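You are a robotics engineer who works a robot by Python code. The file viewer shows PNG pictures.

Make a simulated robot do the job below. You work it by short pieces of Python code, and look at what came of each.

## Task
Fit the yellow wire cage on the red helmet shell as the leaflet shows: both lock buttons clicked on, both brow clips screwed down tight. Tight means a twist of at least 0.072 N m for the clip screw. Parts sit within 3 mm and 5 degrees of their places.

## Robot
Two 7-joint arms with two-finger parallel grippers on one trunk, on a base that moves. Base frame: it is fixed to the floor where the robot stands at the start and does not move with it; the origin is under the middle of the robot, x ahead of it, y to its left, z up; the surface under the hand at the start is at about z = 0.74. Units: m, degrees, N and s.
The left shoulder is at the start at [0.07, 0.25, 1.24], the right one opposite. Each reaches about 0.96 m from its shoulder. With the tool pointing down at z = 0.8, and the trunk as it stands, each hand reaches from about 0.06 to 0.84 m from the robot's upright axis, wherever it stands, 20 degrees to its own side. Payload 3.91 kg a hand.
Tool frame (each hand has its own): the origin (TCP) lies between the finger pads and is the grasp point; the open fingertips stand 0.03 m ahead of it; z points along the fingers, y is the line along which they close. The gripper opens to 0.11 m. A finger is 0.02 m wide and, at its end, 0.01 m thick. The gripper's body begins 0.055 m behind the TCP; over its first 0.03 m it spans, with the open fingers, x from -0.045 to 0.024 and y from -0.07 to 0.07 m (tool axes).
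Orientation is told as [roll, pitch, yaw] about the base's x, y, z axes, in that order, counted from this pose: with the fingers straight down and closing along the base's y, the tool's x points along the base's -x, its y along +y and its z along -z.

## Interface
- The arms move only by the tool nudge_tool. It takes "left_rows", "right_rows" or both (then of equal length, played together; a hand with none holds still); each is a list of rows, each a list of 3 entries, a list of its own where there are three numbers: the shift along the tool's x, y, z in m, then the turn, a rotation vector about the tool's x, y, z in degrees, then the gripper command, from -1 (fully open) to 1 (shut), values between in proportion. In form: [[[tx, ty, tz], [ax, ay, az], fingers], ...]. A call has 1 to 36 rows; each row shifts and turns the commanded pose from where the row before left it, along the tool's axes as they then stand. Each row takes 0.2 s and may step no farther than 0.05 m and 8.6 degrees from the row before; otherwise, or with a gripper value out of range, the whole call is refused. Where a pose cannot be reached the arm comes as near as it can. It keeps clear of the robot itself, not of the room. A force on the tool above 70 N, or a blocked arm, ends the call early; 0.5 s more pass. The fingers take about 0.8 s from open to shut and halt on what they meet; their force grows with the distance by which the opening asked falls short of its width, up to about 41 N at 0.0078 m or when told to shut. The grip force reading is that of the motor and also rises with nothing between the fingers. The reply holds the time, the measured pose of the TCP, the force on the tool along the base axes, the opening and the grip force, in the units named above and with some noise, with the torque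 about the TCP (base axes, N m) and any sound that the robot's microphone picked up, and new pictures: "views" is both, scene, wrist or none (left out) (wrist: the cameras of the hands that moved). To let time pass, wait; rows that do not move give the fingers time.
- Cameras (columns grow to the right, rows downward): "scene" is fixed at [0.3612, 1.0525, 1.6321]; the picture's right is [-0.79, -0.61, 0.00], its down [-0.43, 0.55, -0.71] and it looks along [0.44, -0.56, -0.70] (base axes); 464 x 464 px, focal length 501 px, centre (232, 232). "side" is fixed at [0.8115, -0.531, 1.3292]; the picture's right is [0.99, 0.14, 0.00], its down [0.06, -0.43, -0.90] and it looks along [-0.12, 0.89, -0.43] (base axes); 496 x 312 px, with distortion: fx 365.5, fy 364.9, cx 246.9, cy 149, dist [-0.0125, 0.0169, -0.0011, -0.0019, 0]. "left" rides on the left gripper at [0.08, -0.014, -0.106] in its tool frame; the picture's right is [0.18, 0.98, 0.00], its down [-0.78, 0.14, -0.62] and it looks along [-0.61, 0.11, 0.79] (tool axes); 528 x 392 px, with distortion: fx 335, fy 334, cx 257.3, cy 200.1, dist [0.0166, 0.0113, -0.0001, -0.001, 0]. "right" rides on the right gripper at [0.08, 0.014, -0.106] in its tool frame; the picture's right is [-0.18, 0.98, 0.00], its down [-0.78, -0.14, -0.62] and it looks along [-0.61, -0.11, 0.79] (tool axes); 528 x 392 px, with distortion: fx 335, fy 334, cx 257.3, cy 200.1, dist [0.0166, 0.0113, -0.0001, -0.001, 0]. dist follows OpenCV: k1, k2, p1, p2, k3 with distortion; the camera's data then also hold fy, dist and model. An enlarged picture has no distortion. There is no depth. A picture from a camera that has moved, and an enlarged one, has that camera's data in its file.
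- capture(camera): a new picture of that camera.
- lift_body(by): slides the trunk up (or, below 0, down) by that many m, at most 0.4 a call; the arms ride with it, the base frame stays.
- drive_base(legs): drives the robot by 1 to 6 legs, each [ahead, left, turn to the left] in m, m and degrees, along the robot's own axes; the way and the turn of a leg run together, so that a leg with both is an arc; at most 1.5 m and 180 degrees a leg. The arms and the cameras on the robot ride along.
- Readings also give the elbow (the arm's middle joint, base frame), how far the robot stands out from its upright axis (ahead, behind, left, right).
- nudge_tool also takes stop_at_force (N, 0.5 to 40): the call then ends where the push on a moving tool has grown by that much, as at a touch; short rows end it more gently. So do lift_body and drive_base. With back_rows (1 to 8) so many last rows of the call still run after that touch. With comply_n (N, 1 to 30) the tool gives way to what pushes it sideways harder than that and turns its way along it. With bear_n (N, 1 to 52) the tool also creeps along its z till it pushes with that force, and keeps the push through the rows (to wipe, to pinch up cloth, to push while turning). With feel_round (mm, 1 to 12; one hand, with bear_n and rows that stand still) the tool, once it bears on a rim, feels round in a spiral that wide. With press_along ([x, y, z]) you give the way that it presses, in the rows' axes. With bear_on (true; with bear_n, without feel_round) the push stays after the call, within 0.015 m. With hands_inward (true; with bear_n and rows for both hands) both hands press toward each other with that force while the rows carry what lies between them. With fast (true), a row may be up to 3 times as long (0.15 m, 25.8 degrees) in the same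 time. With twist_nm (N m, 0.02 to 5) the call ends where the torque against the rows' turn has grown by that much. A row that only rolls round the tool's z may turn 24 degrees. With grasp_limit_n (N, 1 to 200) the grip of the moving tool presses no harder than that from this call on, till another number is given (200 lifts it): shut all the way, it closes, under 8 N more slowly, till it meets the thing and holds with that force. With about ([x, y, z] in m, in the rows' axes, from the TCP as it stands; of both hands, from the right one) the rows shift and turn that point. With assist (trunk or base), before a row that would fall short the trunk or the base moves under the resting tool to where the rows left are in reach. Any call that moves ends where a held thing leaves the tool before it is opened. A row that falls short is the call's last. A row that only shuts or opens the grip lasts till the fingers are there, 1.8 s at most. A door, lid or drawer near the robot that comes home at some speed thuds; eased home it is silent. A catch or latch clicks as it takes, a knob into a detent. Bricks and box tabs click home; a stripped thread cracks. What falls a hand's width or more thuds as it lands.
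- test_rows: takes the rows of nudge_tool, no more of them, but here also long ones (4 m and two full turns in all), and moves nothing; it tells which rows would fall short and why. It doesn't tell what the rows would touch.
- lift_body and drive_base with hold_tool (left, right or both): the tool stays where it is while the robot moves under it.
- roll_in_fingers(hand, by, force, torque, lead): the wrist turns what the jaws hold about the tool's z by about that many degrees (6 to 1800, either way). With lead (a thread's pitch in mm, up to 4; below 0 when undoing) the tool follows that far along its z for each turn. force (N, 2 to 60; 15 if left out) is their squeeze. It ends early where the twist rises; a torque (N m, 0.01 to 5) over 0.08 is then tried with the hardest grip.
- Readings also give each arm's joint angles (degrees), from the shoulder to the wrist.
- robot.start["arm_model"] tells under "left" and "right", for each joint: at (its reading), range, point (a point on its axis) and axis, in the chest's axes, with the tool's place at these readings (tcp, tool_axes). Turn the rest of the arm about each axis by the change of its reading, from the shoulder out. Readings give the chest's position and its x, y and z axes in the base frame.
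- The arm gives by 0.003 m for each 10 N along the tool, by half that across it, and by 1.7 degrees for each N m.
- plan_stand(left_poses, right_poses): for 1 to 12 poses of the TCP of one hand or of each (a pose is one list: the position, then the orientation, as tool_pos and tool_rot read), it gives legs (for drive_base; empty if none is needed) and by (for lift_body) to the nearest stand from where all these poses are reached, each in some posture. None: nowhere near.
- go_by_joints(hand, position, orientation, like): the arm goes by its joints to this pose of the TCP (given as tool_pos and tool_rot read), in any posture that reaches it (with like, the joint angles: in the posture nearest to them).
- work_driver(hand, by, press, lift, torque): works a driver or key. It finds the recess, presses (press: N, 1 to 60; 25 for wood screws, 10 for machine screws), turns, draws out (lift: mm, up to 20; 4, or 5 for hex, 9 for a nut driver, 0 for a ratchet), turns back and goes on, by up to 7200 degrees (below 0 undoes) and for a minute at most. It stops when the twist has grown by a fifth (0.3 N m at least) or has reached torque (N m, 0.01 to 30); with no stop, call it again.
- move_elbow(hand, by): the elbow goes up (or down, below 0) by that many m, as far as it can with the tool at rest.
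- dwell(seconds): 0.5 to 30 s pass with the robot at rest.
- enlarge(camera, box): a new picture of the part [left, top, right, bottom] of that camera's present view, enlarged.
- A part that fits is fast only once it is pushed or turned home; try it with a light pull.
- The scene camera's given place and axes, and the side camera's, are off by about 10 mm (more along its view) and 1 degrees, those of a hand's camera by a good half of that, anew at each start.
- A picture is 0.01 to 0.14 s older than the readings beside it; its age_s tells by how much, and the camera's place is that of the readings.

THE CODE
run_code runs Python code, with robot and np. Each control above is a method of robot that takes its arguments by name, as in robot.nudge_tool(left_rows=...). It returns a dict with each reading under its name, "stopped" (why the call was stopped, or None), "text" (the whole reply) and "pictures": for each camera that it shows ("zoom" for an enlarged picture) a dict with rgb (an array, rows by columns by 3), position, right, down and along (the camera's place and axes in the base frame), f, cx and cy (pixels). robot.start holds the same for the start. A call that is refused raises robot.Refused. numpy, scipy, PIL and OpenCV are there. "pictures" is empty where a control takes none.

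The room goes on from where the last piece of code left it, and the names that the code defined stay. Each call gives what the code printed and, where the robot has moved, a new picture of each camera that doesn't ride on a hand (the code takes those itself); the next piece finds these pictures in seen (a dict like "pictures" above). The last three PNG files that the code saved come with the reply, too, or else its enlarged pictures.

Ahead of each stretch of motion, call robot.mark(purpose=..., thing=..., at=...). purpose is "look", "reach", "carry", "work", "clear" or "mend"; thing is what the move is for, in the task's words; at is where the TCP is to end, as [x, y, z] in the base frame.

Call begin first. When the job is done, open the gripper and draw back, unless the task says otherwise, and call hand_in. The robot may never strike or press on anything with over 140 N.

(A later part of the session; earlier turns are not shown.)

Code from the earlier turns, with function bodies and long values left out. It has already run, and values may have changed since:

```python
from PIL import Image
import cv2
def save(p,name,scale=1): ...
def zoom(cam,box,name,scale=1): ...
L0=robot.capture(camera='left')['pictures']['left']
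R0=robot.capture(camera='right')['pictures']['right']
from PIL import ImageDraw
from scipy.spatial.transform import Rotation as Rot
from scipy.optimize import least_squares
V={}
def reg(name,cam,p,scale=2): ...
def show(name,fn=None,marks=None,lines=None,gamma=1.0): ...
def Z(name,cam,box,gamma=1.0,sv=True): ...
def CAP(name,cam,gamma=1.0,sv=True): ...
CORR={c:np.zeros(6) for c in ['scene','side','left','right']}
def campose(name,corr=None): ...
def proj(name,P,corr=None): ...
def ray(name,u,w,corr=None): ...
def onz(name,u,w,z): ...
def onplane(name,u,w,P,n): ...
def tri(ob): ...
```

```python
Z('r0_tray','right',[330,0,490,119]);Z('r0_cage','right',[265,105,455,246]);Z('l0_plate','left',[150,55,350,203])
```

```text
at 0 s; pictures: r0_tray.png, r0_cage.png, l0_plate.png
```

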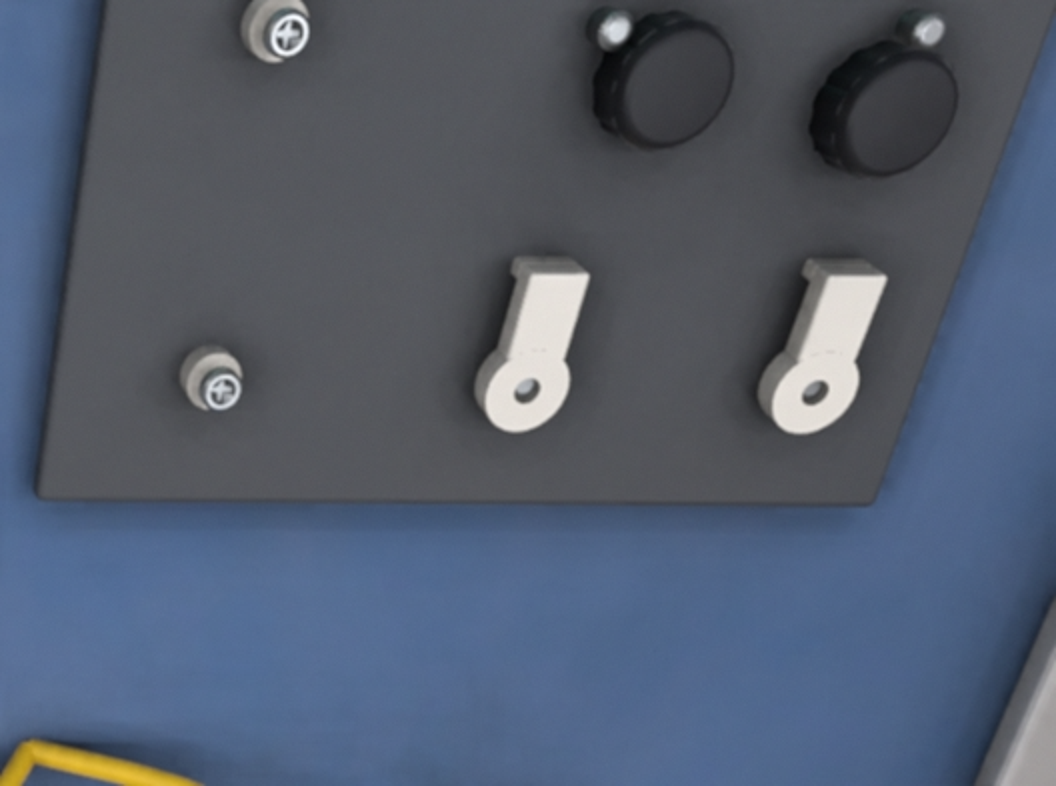

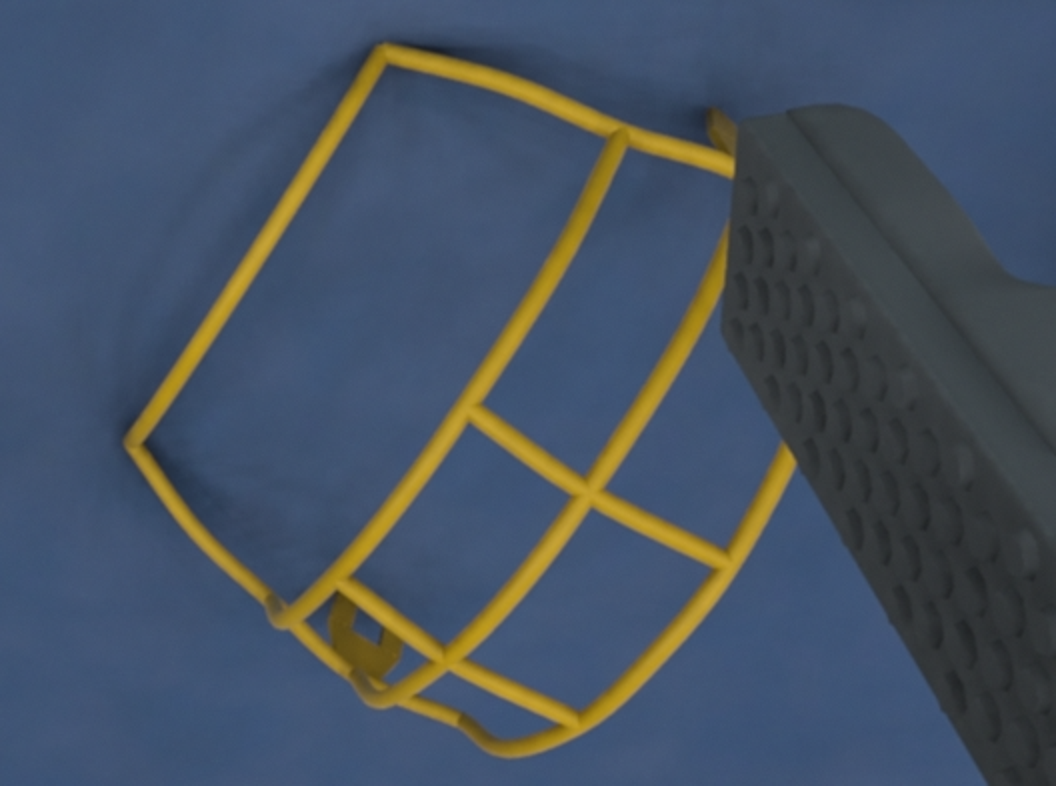

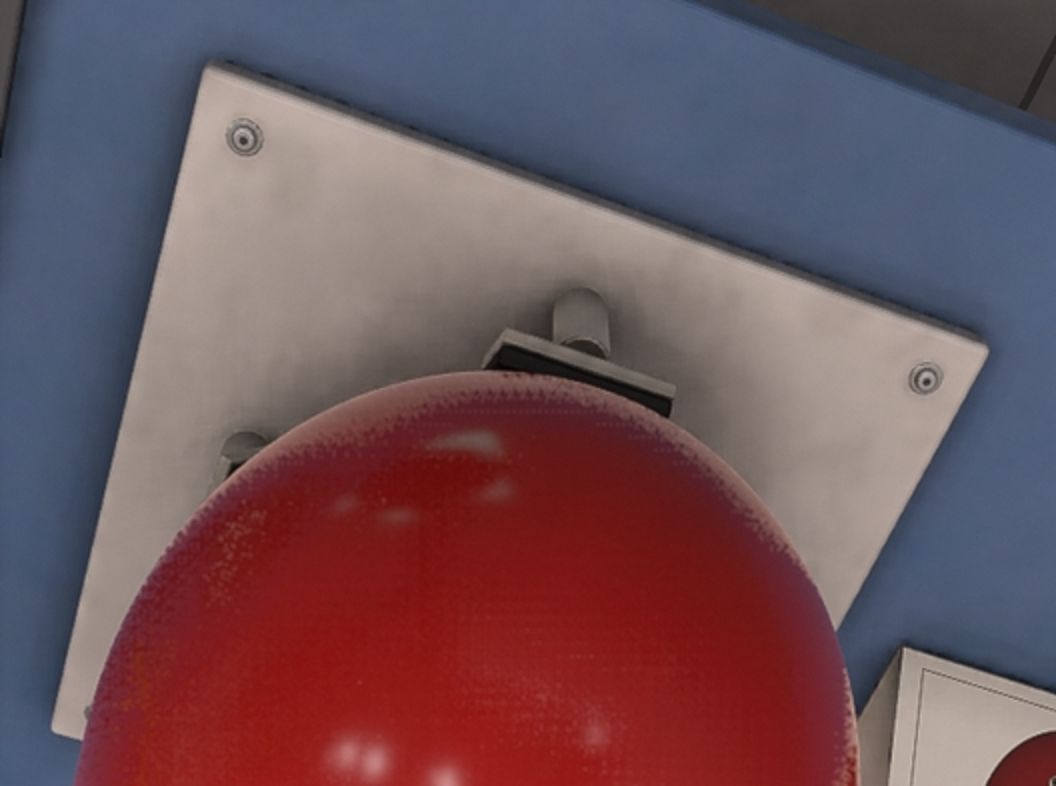

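```python
Z('sc_posts','scene',[262,145,339,222]);Z('sd_posts','side',[240,92,335,152]);Z('sc_plate','scene',[200,200,360,360])
```

```text
at 0 s; pictures: sc_posts.png, sd_posts.png, sc_plate.png
```

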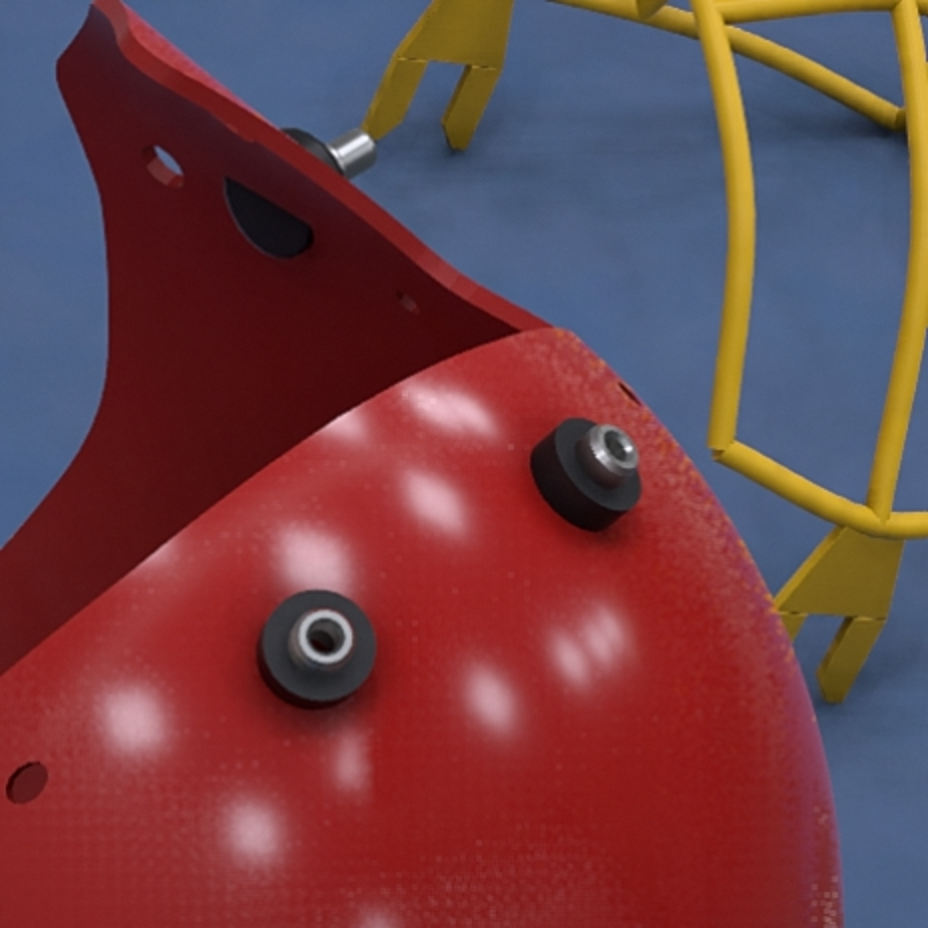

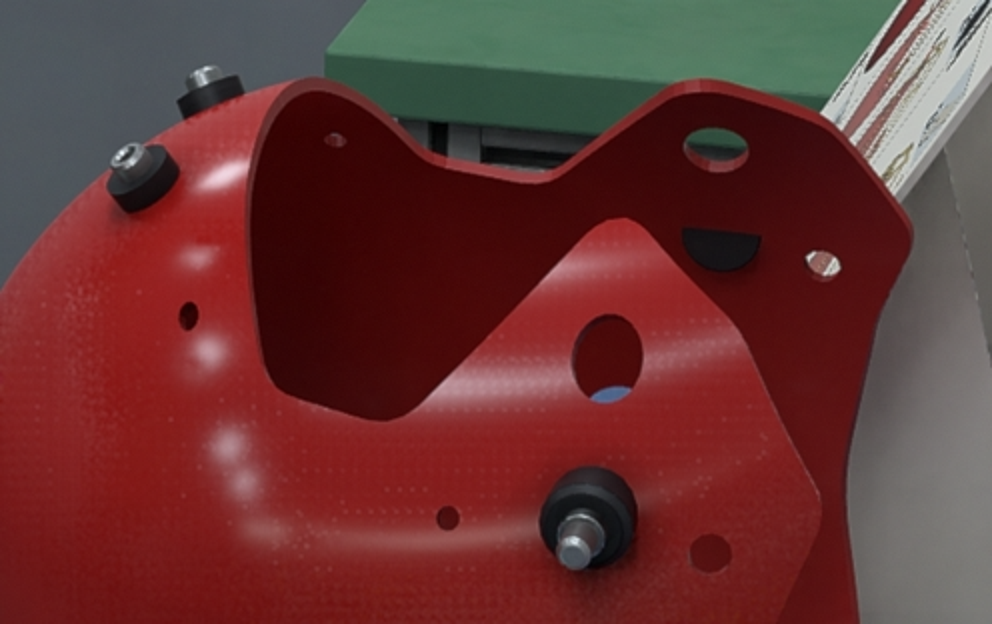

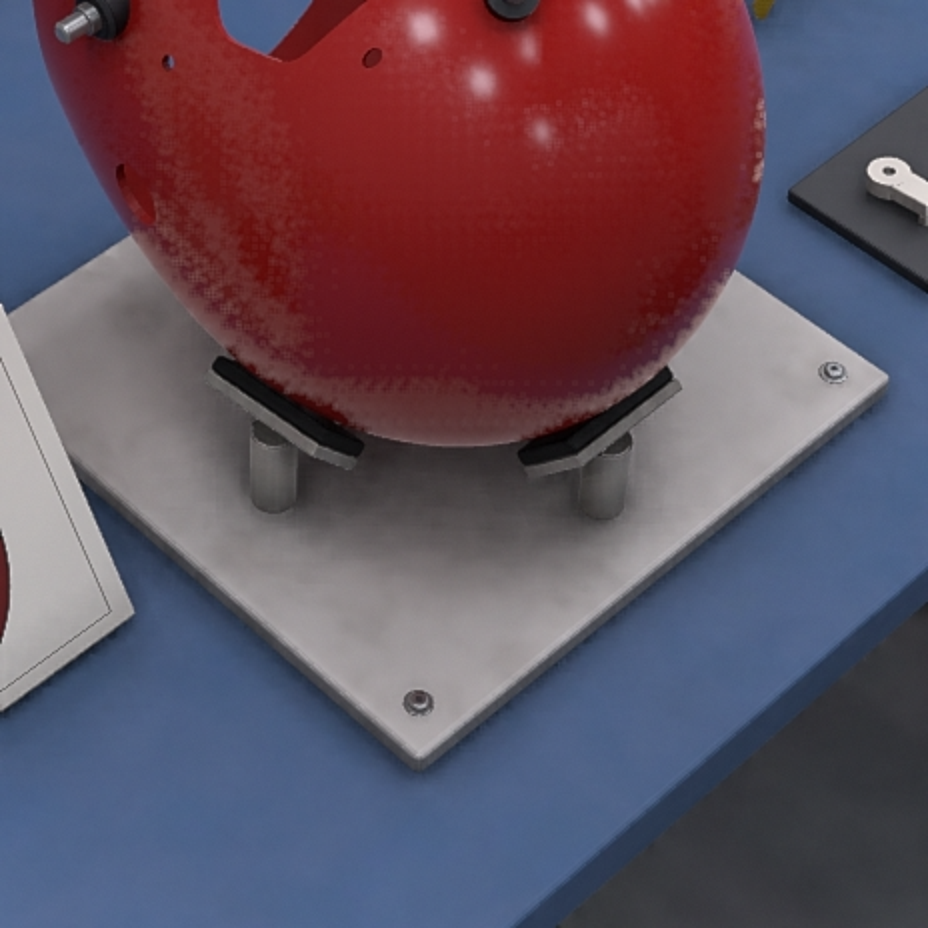

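```python
OBS={}
def ob(view,sig=2.0,**k):
    for n,uv in k.items(): OBS[(view,n)]=(uv[0],uv[1],sig)
ob('sc_tray',scrA=(740,344),scrB=(525,219),clip1=(366,345),clip2=(216,459),b1=(523,479),b2=(394,558),pg1=(583,486),pg2=(433,606),ps1=(127,775))
ob('sd_tray',scrA=(304,365),scrB=(520,415),clip1=(611,272),clip2=(681,146),b1=(450,203),b2=(524,117),pg1=(405,236),pg2=(485,115))
ob('l0_tray',scrA=(193,92),scrB=(204,408),clip1=(523,506),clip2=(795,597),b1=(591,273),b2=(808,373),pg1=(543,204),pg2=(836,310))
ob('r0_tray',scrA=(289,34),scrB=(222,391),clip1=(527,389),clip2=(815,391),b1=(679,82),b2=(900,111),pg1=(616,30),pg2=(930,30))
ob('sc_plate',ps1=(834,369),ps2=(419,698));ob('l0_plate',ps1=(243,140),ps2=(926,381));ob('sd_shell',ps1=(250,535))
ob('sc_posts',poL=(325,636),poR=(617,445),stR=(366,146),hL=(27,782),hR=(629,393))
ob('l0_shell',poR=(522,279),poL=(838,361),stR=(63,418),stL=(936,624),hR=(327,244),hL=(938,405))
ob('sd_posts',poR=(126,154),poL=(203,70),stR=(573,556),hR=(189,316));ob('sc_shell',stL=(98,437))
ob('sc_cage',4,cL0=(805,715),cL1=(646,706),cL2=(538,716),cL3=(408,655),cR0=(553,390),cR1=(347,299),cR2=(224,273),cR3=(135,260),vL1=(667,325),vL2=(556,290),vL3=(400,300),vR1=(555,192),vR2=(447,154),vR3=(305,165),fLb=(499,860))
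ob('sd_cage',4,cL0=(160,514),cL1=(240,320),cL2=(287,230),cL3=(368,160),cR2=(822,534),cR3=(840,408),vL1=(343,280),vL2=(408,178),vL3=(487,97),vR1=(520,384),vR2=(585,273),vR3=(665,187),fLb=(292,323))
ob('r0_cage',3,cL0=(384,54),cR0=(134,442),cL1=(622,135),vL1=(472,408),vL2=(590,493),vL3=(730,566),vR1=(338,580),vR2=(447,658),vR3=(583,722),cR1=(272,598),cR2=(356,674),cR3=(462,720))
ob('l0_cage',3,cL0=(151,66),cL1=(328,211),cL2=(437,292),vL1=(14,414),vL2=(100,521),vR2=(12,655),cR2=(155,662),cR1=(78,570),fLb=(514,228))
PT={};KNOWN={}
CAMS=['scene','side','left','right']
PRI={'scene':np.array([.007,.007,.012,.012,.012,.012]),'side':np.array([.007,.007,.012,.012,.012,.012]),'left':np.array([.004,.004,.006,.007,.007,.007]),'right':np.array([.004,.004,.006,.007,.007,.007])}
EXTRA=[]
def BA(verbose=True,thr=2.5):
    global COV,NAMES
    names=sorted({n for (_,n) in OBS if sum(1 for (v,m) in OBS if m==n)>=2 or n in KNOWN})
    for n in names:
        if n not in PT: PT[n]=KNOWN[n][0].copy() if n in KNOWN else tri([(v,*OBS[(v,m)][:2]) for (v,m) in OBS if m==n])
    keys=[k for k in OBS if k[1] in names]
    idx={n:i for i,n in enumerate(names)}
    def un(x): return {c:x[6*i:6*i+6] for i,c in enumerate(CAMS)},x[24:].reshape(-1,3)
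    def res(x):
        c,P=un(x);r=[]
        for (v,n) in keys:
            u,w,s=OBS[(v,n)];r.append((proj(v,P[idx[n]],c)-(u,w))/s)
        for k in CAMS: r.append(c[k]/PRI[k])
        for n in names:
            if n in KNOWN: r.append((P[idx[n]]-KNOWN[n][0])/KNOWN[n][1])
        D={n:P[idx[n]] for n in names}
        for f in EXTRA: r.append(np.atleast_1d(f(D)))
        return np.concatenate(r)
    x0=np.concatenate([CORR[c] for c in CAMS]+[PT[n] for n in names])
    s=least_squares(res,x0,loss='soft_l1',f_scale=1.5,x_scale=0.001)
    c,P=un(s.x)
    for k in CAMS: CORR[k]=c[k].copy()
    for n in names: PT[n]=P[idx[n]].copy()
    COV=np.linalg.inv(s.jac.T@s.jac);sd=np.sqrt(np.diag(COV));NAMES=names
    r=res(s.x)
    print('rms',np.sqrt(np.mean(r[:2*len(keys)]**2)))
    for i,k in enumerate(keys):
        if np.hypot(*r[2*i:2*i+2])>thr: print('  big',k,r[2*i:2*i+2]*OBS[k][2])
    for i,k in enumerate(CAMS): print(k,CORR[k][:3]*1000,np.degrees(CORR[k][3:]),'sd',sd[6*i:6*i+3]*1000)
    if verbose:
        for n in names:
            if verbose is True or n in verbose: print(n,PT[n],'sd mm',(sd[24+3*idx[n]:27+3*idx[n]]*1000).round(1))
BA()
```

```text
rms 0.420478190560053
scene [ 3.9193 -6.4414  1.6068] [ 0.2449  0.8696 -0.637 ] sd [5.4769 5.2858 7.9132]
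side [ 7.1444 -1.4386 -0.4488] [ 0.5296 -0.2186 -0.6211] sd [5.2925 4.9187 6.2742]
left [ 3.2355 -0.7087 -1.4914] [ 0.011   0.2482 -0.3582] sd [3.5496 2.944  3.8234]
right [-1.2889 -1.148   2.9706] [-0.0067  0.2072  0.4693] sd [3.4856 3.1859 3.8983]
b1 [0.6132 0.1323 0.7641] sd mm [4.1 3.9 5.4]
b2 [0.6272 0.179  0.7635] sd mm [4.2 3.9 5.4]
cL0 [ 0.7464 -0.0033  0.7468] sd mm [4.6 4.2 5.7]
cL1 [0.7683 0.0599 0.7803] sd mm [4.6 4.  5.5]
cL2 [0.7832 0.0952 0.793 ] sd mm [4.6 4.  5.4]
cL3 [0.8124 0.1152 0.8123] sd mm [4.7 4.1 5.3]
cR0 [ 0.8792 -0.0956  0.7463] sd mm [5.4 4.7 6.1]
cR1 [ 0.931  -0.0544  0.7801] sd mm [5.6 4.5 5.9]
cR2 [ 0.9598 -0.0283  0.7929] sd mm [5.5 4.4 5.6]
cR3 [0.9692 0.0055 0.8131] sd mm [5.5 4.4 5.5]
clip1 [0.6713 0.1083 0.762 ] sd mm [4.3 3.9 5.5]
clip2 [0.6828 0.172  0.7618] sd mm [4.3 3.9 5.5]
fLb [0.7858 0.0995 0.7434] sd mm [4.8 4.1 5.8]
hL [0.7604 0.4538 0.9896] sd mm [4.2 4.3 4.4]
hR [0.7349 0.3132 0.9904] sd mm [4.  3.7 4.3]
pg1 [0.6017 0.1205 0.759 ] sd mm [4.1 3.9 5.5]
pg2 [0.6132 0.1844 0.7589] sd mm [4.1 3.9 5.5]
poL [0.7268 0.422  1.0155] sd mm [4.  4.  4.3]
poR [0.7147 0.3549 1.0159] sd mm [3.9 3.8 4.2]
ps1 [0.6483 0.2814 0.7564] sd mm [4.3 4.1 5.6]
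ps2 [0.6901 0.5134 0.7562] sd mm [4.6 4.9 5.7]
scrA [0.5895 0.0521 0.7665] sd mm [4.1 3.9 5.4]
scrB [0.6583 0.0397 0.7666] sd mm [4.2 3.9 5.4]
stL [0.871  0.4829 0.962 ] sd mm [4.8 4.6 4.7]
stR [0.8285 0.2478 0.9625] sd mm [4.4 3.8 4.4]
vL1 [0.8057 0.0006 0.8554] sd mm [4.6 4.  5. ]
vL2 [0.8257 0.029  0.8745] sd mm [4.6 3.9 4.9]
vL3 [0.8524 0.0665 0.8816] sd mm [4.7 3.9 4.9]
vR1 [ 0.8622 -0.0389  0.8549] sd mm [4.9 4.1 5.1]
vR2 [ 0.8821 -0.0101  0.8745] sd mm [4.9 4.1 5. ]
vR3 [0.9073 0.0272 0.8812] sd mm [5.  4.1 5. ]
at 0 s; pictures: none, as the robot has not moved
```

```python
Z('sd_leaf','side',[270,50,470,176]);Z('sc_leaf','scene',[0,170,270,440]);Z('l0_leaf','left',[290,150,528,327])
```

```text
at 0 s; pictures: sd_leaf.png, sc_leaf.png, l0_leaf.png
```

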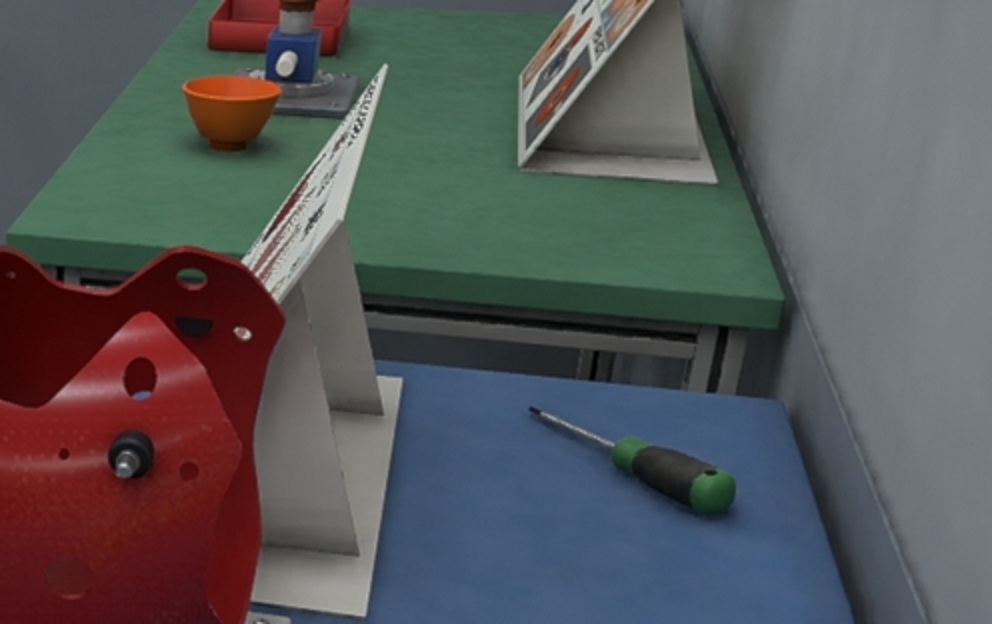

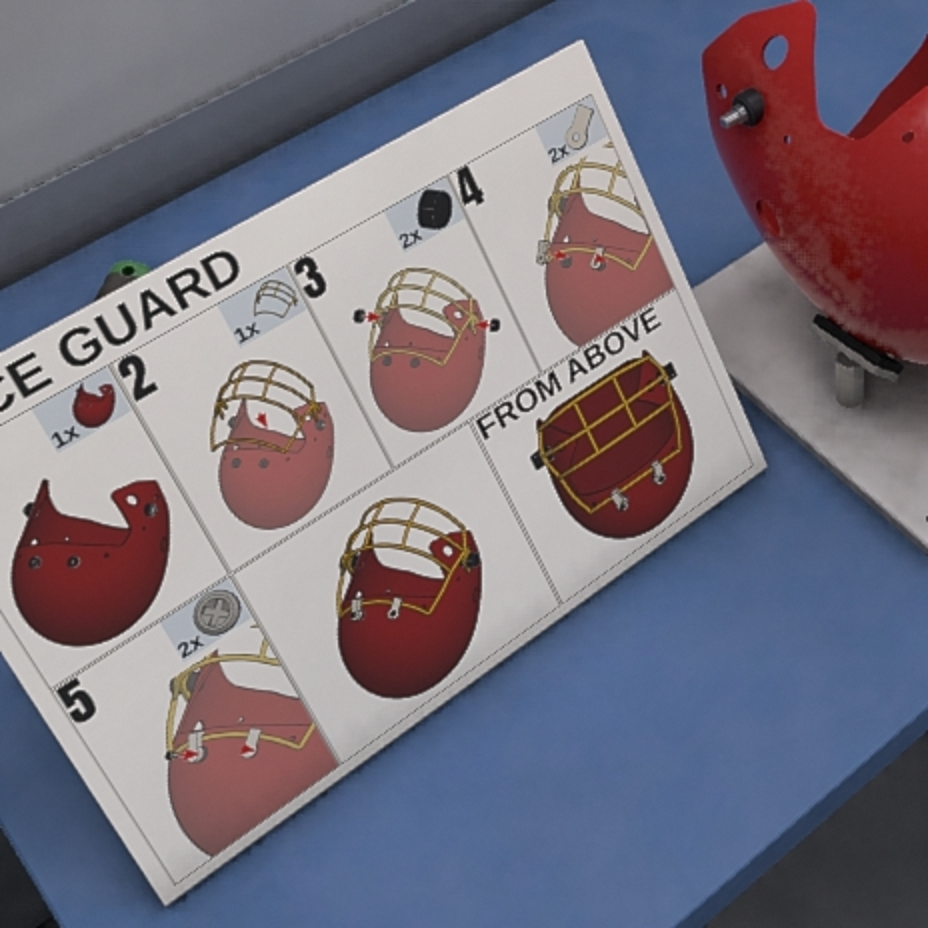

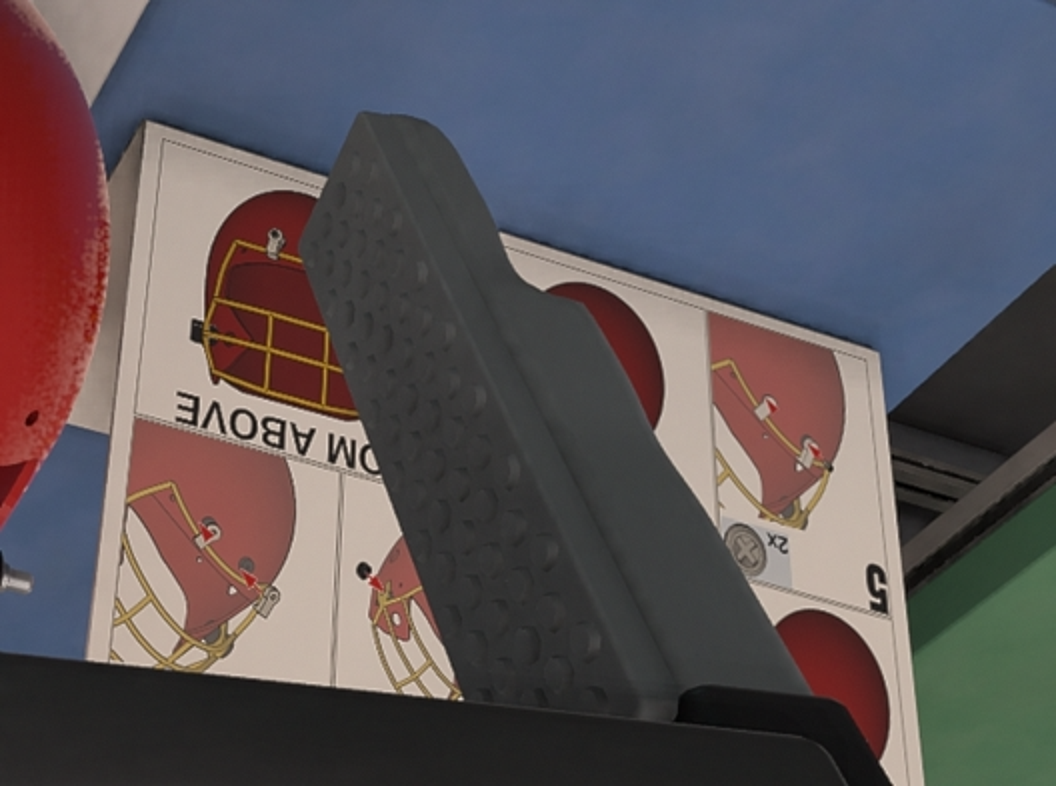

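```python
Z('sc_btn','scene',[355,222,405,272],gamma=0.55);Z('sd_btn','side',[183,215,241,252],gamma=0.55);Z('sc_stL','scene',[196,180,240,224])
```

```text
at 0 s; pictures: sc_btn.png, sd_btn.png, sc_stL.png
```

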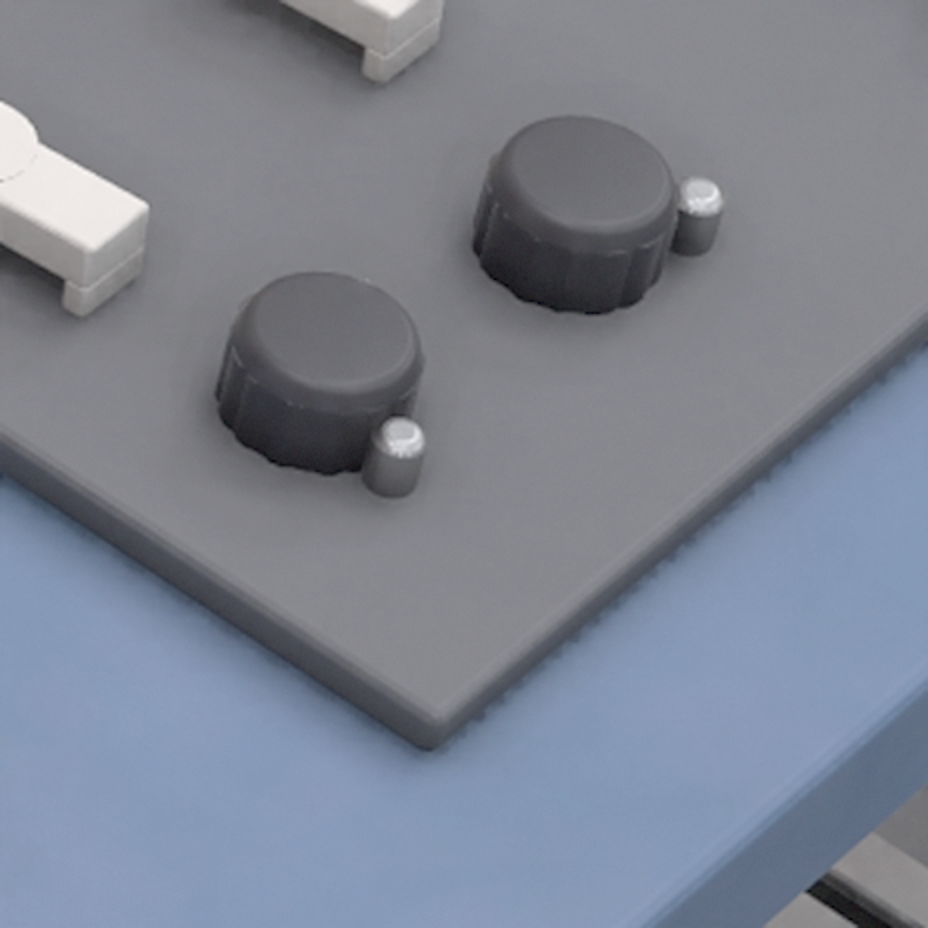

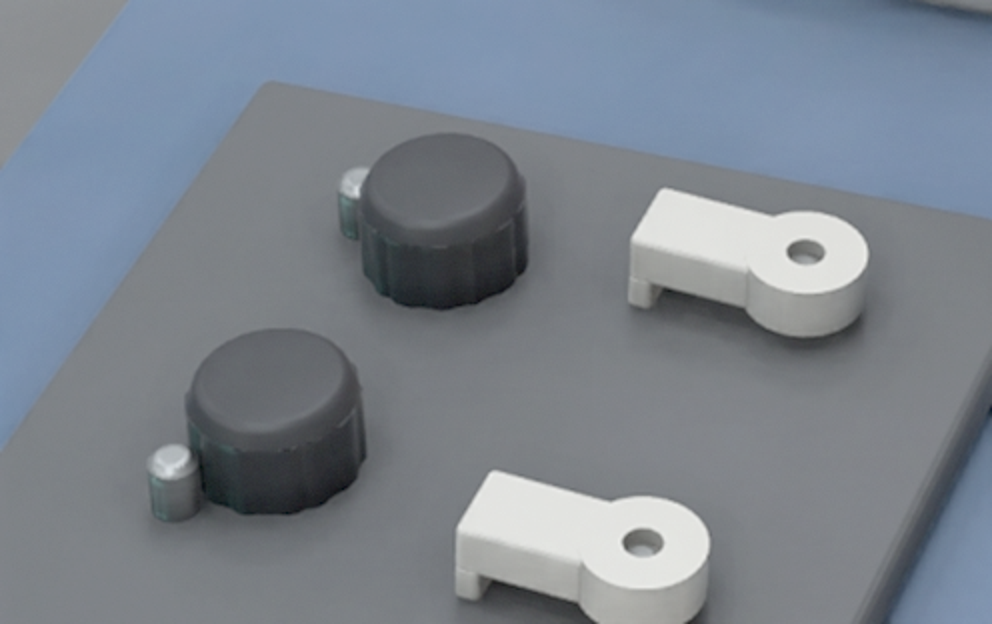

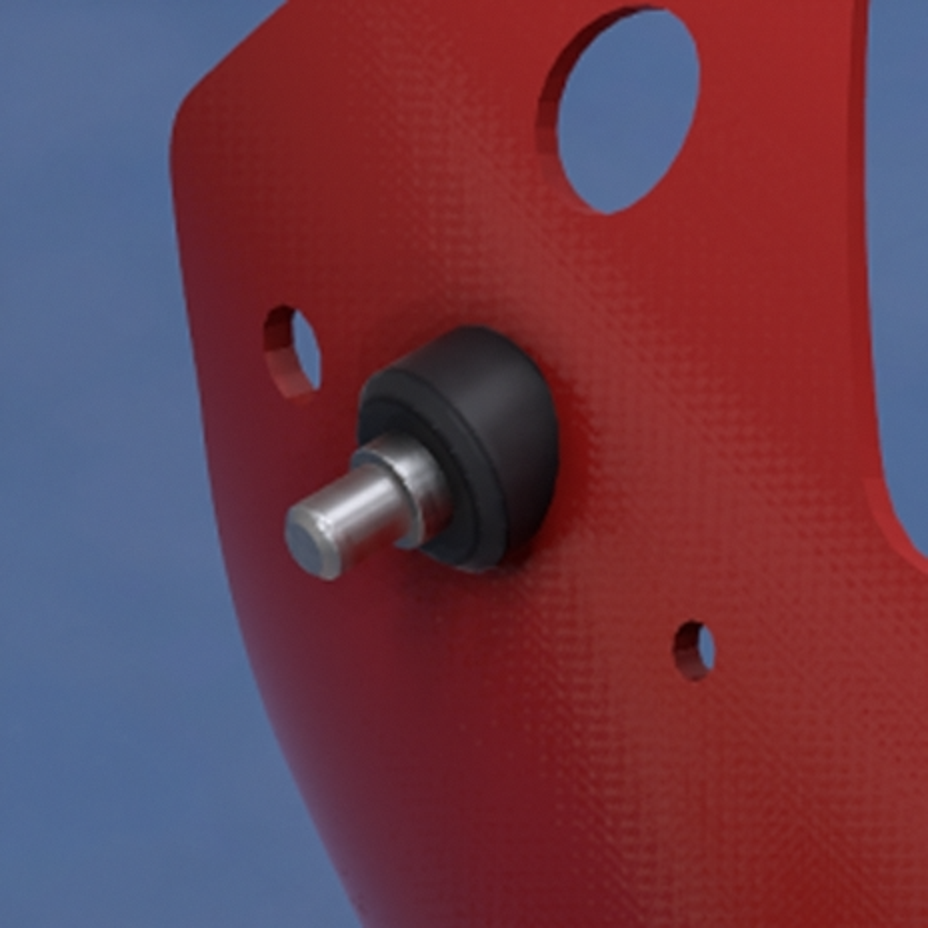

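```python
ob('sc_leaf',lfTR=(583,41),lfBR=(766,467),lfBL=(165,905),drvH=(128,270));ob('l0_leaf',lfBR=(146,122),lfBL=(879,351));ob('sd_leaf',lfTR=(340,221));ob('sd_drv',3,drvH=(638,317))
ob('sc_stL',3,stL=(305,550)); OBS.pop(('sc_shell','stL'))
ob('sc_btn',3,b1=(585,170),b2=(328,326),pg1=(701,190),pg2=(403,431));ob('sd_btn',3,b1=(276,375),b2=(443,174),pg1=(172,456),clip1=(643,542),clip2=(805,251))
BA(['lfTR','lfBR','lfBL','drvH','stL','stR','poL','poR','b1','b2'])
def frames():
    global Yh,Xh,Zh,Oh,Rh
    Yh=PT['stL']-PT['stR'];Yh[2]=0;Yh/=np.linalg.norm(Yh);Zh=np.array([0,0,1.]);Xh=np.cross(Yh,Zh);Oh=(PT['stL']+PT['stR'])/2;Rh=np.array([Xh,Yh,Zh]).T
frames()
def H(P): return Rh.T@(np.array(P)-Oh)
def W(h): return Oh+Rh@np.array(h)
print('yaw',np.degrees(np.arctan2(Xh[1],Xh[0])),Oh)
for n in ['lfTR','lfBR','lfBL','drvH','stL','stR','poL','poR','hL','hR','b1','b2','clip1','clip2','scrA','scrB','ps1','ps2']: print(n,H(PT[n]))
print('leaf TL',H(onz('sd_leaf',386,66,PT['lfTR'][2])))
zt=0.743
print('driver tip',onz('sd_drv',257,182,zt+0.008),'collar',onz('sd_drv',440,268,zt+0.013),'end',onz('sd_drv',660,365,zt+0.016))
reg('sc0','scene',robot.start['pictures']['scene'],1);reg('sd0','side',robot.start['pictures']['side'],1)
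for uv in [(464,213),(165,464),(289,104),(0,226)]: print('table',H(onz('sc0',*uv,zt)))
print('table far-left corner',H(onz('sd_leaf',783,401,zt)))
# stud profile
for h in np.arange(0.09,0.125,0.005): print(h,proj('sc_stL',W([0,h,0])),proj('l0_shell',W([0,-h,0])),proj('l0_shell',W([0,h,0])))
```

```text
rms 0.5070469906723579
scene [ 4.5129 -6.2737  1.324 ] [ 0.2348  0.9054 -0.6982] sd [5.5074 5.2662 7.8977]
side [ 6.8396 -1.8027 -0.7546] [ 0.5506 -0.2267 -0.5918] sd [5.0105 4.9023 6.2384]
left [ 3.459  -0.7107 -0.9797] [ 0.0003  0.2672 -0.3581] sd [3.5597 2.9174 3.8044]
right [-1.3989 -1.006   3.0487] [-0.0398  0.1862  0.4297] sd [3.4974 3.1634 3.8808]
b1 [0.6135 0.1326 0.7645] sd mm [4.1 3.9 5.4]
b2 [0.6273 0.1792 0.7642] sd mm [4.1 3.9 5.4]
drvH [1.2489 0.693  0.7735] sd mm [7.8 6.8 7.1]
lfBL [0.8775 0.9551 0.7434] sd mm [6.1 7.9 6.7]
lfBR [0.8033 0.5406 0.7449] sd mm [5.1 5.3 6.1]
lfTR [0.9494 0.514  1.0059] sd mm [5.2 5.  4.9]
poL [0.7266 0.422  1.0155] sd mm [4.  4.1 4.3]
poR [0.7145 0.355  1.0159] sd mm [3.9 3.8 4.2]
stL [0.8718 0.4833 0.9609] sd mm [4.7 4.6 4.7]
stR [0.8283 0.248  0.9626] sd mm [4.4 3.8 4.4]
yaw -10.47505388923776 [0.8501 0.3656 0.9617]
lfTR [0.0707 0.1639 0.0442]
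lfBR [-0.0778  0.1636 -0.2168]
lfBL [-0.0801  0.5846 -0.2183]
drvH [ 0.3326  0.3944 -0.1882]
stL [ 0.      0.1196 -0.0008]
stR [ 0.     -0.1196  0.0008]
poL [-0.1316  0.033   0.0538]
poR [-0.1314 -0.0351  0.0542]
hL [-0.1042  0.0704  0.0278]
hR [-0.104  -0.0723  0.0287]
b1 [-0.1903 -0.2722 -0.1972]
b2 [-0.1852 -0.2238 -0.1975]
clip1 [-0.1291 -0.2854 -0.1999]
clip2 [-0.1293 -0.2205 -0.1999]
scrA [-0.1992 -0.3555 -0.1954]
scrB [-0.1293 -0.3552 -0.1953]
ps1 [-0.183  -0.1194 -0.2056]
ps2 [-0.184   0.1163 -0.2058]
leaf TL [0.0691 0.5782 0.0442]
driver tip [1.1557 0.8502 0.751 ] collar [1.2033 0.7657 0.756 ] end [1.2568 0.6862 0.759 ]
table [-0.2746 -0.4959 -0.2187]
table [-0.2663  0.4582 -0.2187]
table [ 0.414  -0.5592 -0.2187]
table [ 0.5081  0.4229 -0.2187]
table far-left corner [ 0.411   0.626  -0.2187]
0.09 [538.4977 405.4734] [180.7947 443.5737] [837.1717 602.4975]
0.095 [499.4435 428.5108] [161.1116 438.8079] [854.0635 606.5874]
0.1 [460.2131 451.6521] [141.3437 434.0217] [870.8883 610.6611]
0.10500000000000001 [420.8053 474.8981] [121.4904 429.2147] [887.6465 614.7186]
0.11000000000000001 [381.2189 498.2494] [101.5512 424.387 ] [904.3385 618.7601]
0.11500000000000002 [341.4527 521.7068] [ 81.5255 419.5383] [920.9646 622.7857]
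0.12000000000000002 [301.5055 545.271 ] [ 61.4127 414.6685] [937.5253 626.7954]
0.12500000000000003 [261.376  568.9427] [ 41.2124 409.7776] [954.0209 630.7894]
at 0 s; pictures: none, as the robot has not moved
```

```python
R0m=np.diag([-1.,1,-1])
def rpy2R(r): return Rot.from_euler('xyz',r,degrees=True).as_matrix()@R0m
def R2rpy(R): return Rot.from_matrix(R@R0m).as_euler('xyz',degrees=True)
def rv(ax,deg): ax=np.array(ax,float);return Rot.from_rotvec(ax/np.linalg.norm(ax)*np.radians(deg)).as_matrix()
def unit(v): v=np.array(v,float);return v/np.linalg.norm(v)
def Rzx(z,x):
    z=unit(z);x=np.array(x,float);x=unit(x-z*(x@z));return np.array([x,np.cross(z,x),z]).T
AM=robot.start['arm_model']
def FK(h,q,full=False):
    m=AM[h];R=np.eye(3);t=np.zeros(3);pts=[];axs=[]
    for i in range(7):
        a=np.array(m['axis'][i]);p=np.array(m['point'][i]);pts.append(R@p+t);axs.append(R@a)
        Ri=rv(a,q[i]-m['at'][i]);t=R@(p-Ri@p)+t;R=R@Ri
    P=R@np.array(m['tcp'])+t;T=R@np.array(m['tool_axes']).T
    return (P,T,np.array(pts),np.array(axs)) if full else (P,T)
def IK(h,P,T,q0,chest,Rc,it=60):
    P=Rc.T@(P-chest);T=Rc.T@T;q=np.array(q0,float);rg=np.array(AM[h]['range']);mid=rg.mean(1);hw=(rg[:,1]-rg[:,0])/2
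    for k in range(it):
        p,R,pts,axs=FK(h,q,True);e=np.r_[P-p,0.3*Rot.from_matrix(T@R.T).as_rotvec()]
        J=np.vstack([np.cross(axs,p-pts).T,0.3*axs.T]);Ji=J.T@np.linalg.inv(J@J.T+1e-4*np.eye(6))
        g=-((q-mid)/hw)**5*0.15;g[6]=0
        dq=Ji@e+(np.eye(7)-Ji@J)@g;dq*=min(1,0.3/max(1e-9,np.abs(dq).max()));q=q+np.degrees(dq);q[:6]=np.clip(q[:6],rg[:6,0],rg[:6,1])
    p,R,pts,axs=FK(h,q,True)
    return q,np.linalg.norm(P-p),np.degrees(np.linalg.norm(Rot.from_matrix(T@R.T).as_rotvec())),chest+Rc@pts[3]
# cage frame on the table
def cageframe():
    global Yc,Xc,Oc,Rc_
    Yc=sum(PT['cL%d'%i]-PT['cR%d'%i] for i in range(4));Yc[2]=0;Yc=unit(Yc);Xc=np.cross(Yc,[0,0,1.]);Oc=(PT['cL2']+PT['cR2'])/2;Rc_=np.array([Xc,Yc,[0,0,1]]).T
cageframe()
def C(P): return Rc_.T@(np.array(P)-Oc)
for n in ['cL0','cR0','cL1','cR1','cL2','cR2','cL3','cR3','vL1','vR1','vL2','vR2','vL3','vR3','fLb']: print(n,C(PT[n]))
print('cage yaw',np.degrees(np.arctan2(Xc[1],Xc[0])))
yf=0.1075
for nm,uv in dict(slotA=(168,342),slotB=(205,347),tipb=(196,412),outb=(230,348),outc=(144,341)).items(): print('R',nm,C(onplane('sc_cage',*uv,Oc-Yc*yf,Yc)))
for nm,uv in dict(slotA=(478,791),slotB=(512,793),tipb=(499,860),outb=(541,794)).items(): print('L',nm,C(onplane('sc_cage',*uv,Oc+Yc*yf,Yc)))
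for nm,uv in dict(slotA=(510,282),slotB=(482,253),tipb=(514,228),outb=(461,231),outc=(527,303)).items(): print('L l0',nm,C(onplane('l0_cage',*uv,Oc+Yc*yf,Yc)))
Z('sc_fork','scene',[286,134,312,160]);Z('l0_fork','left',[66,126,114,162]);Z('l0_posts','left',[212,203,292,262])
```

```text
cL0 [-0.1018  0.0815 -0.0463]
cR0 [-0.1013 -0.0802 -0.0467]
cL1 [-0.0374  0.0998 -0.0126]
cR1 [-0.0379 -0.099  -0.0129]
cL2 [-0.      0.1078  0.0001]
cR2 [ 0.     -0.1078 -0.0001]
cL3 [0.0331 0.0953 0.0193]
cR3 [ 0.0331 -0.0961  0.0202]
vL1 [-0.0646  0.0351  0.0624]
vR1 [-0.0646 -0.0338  0.0619]
vL2 [-0.0298  0.035   0.0815]
vR2 [-0.0296 -0.0336  0.0815]
vL3 [0.0161 0.0346 0.0888]
vR3 [ 0.0153 -0.0329  0.0884]
fLb [ 0.0051  0.1081 -0.0496]
cage yaw 55.026451073819544
R slotA [ 0.0154 -0.1075 -0.0208]
R slotB [ 0.003  -0.1075 -0.0254]
R tipb [ 0.004  -0.1075 -0.0491]
R outb [-0.0052 -0.1075 -0.0277]
R outc [ 0.0232 -0.1075 -0.0186]
L slotA [ 0.0136  0.1075 -0.023 ]
L slotB [ 0.0032  0.1075 -0.0266]
L tipb [ 0.0039  0.1075 -0.0505]
L outb [-0.0058  0.1075 -0.0294]
L l0 slotA [ 0.015   0.1075 -0.0241]
L l0 slotB [ 0.0034  0.1075 -0.0284]
L l0 tipb [ 0.0059  0.1075 -0.0494]
L l0 outb [-0.0054  0.1075 -0.0317]
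L l0 outc [ 0.0227  0.1075 -0.02  ]
at 0 s; pictures: sc_fork.png, l0_fork.png, l0_posts.png
```

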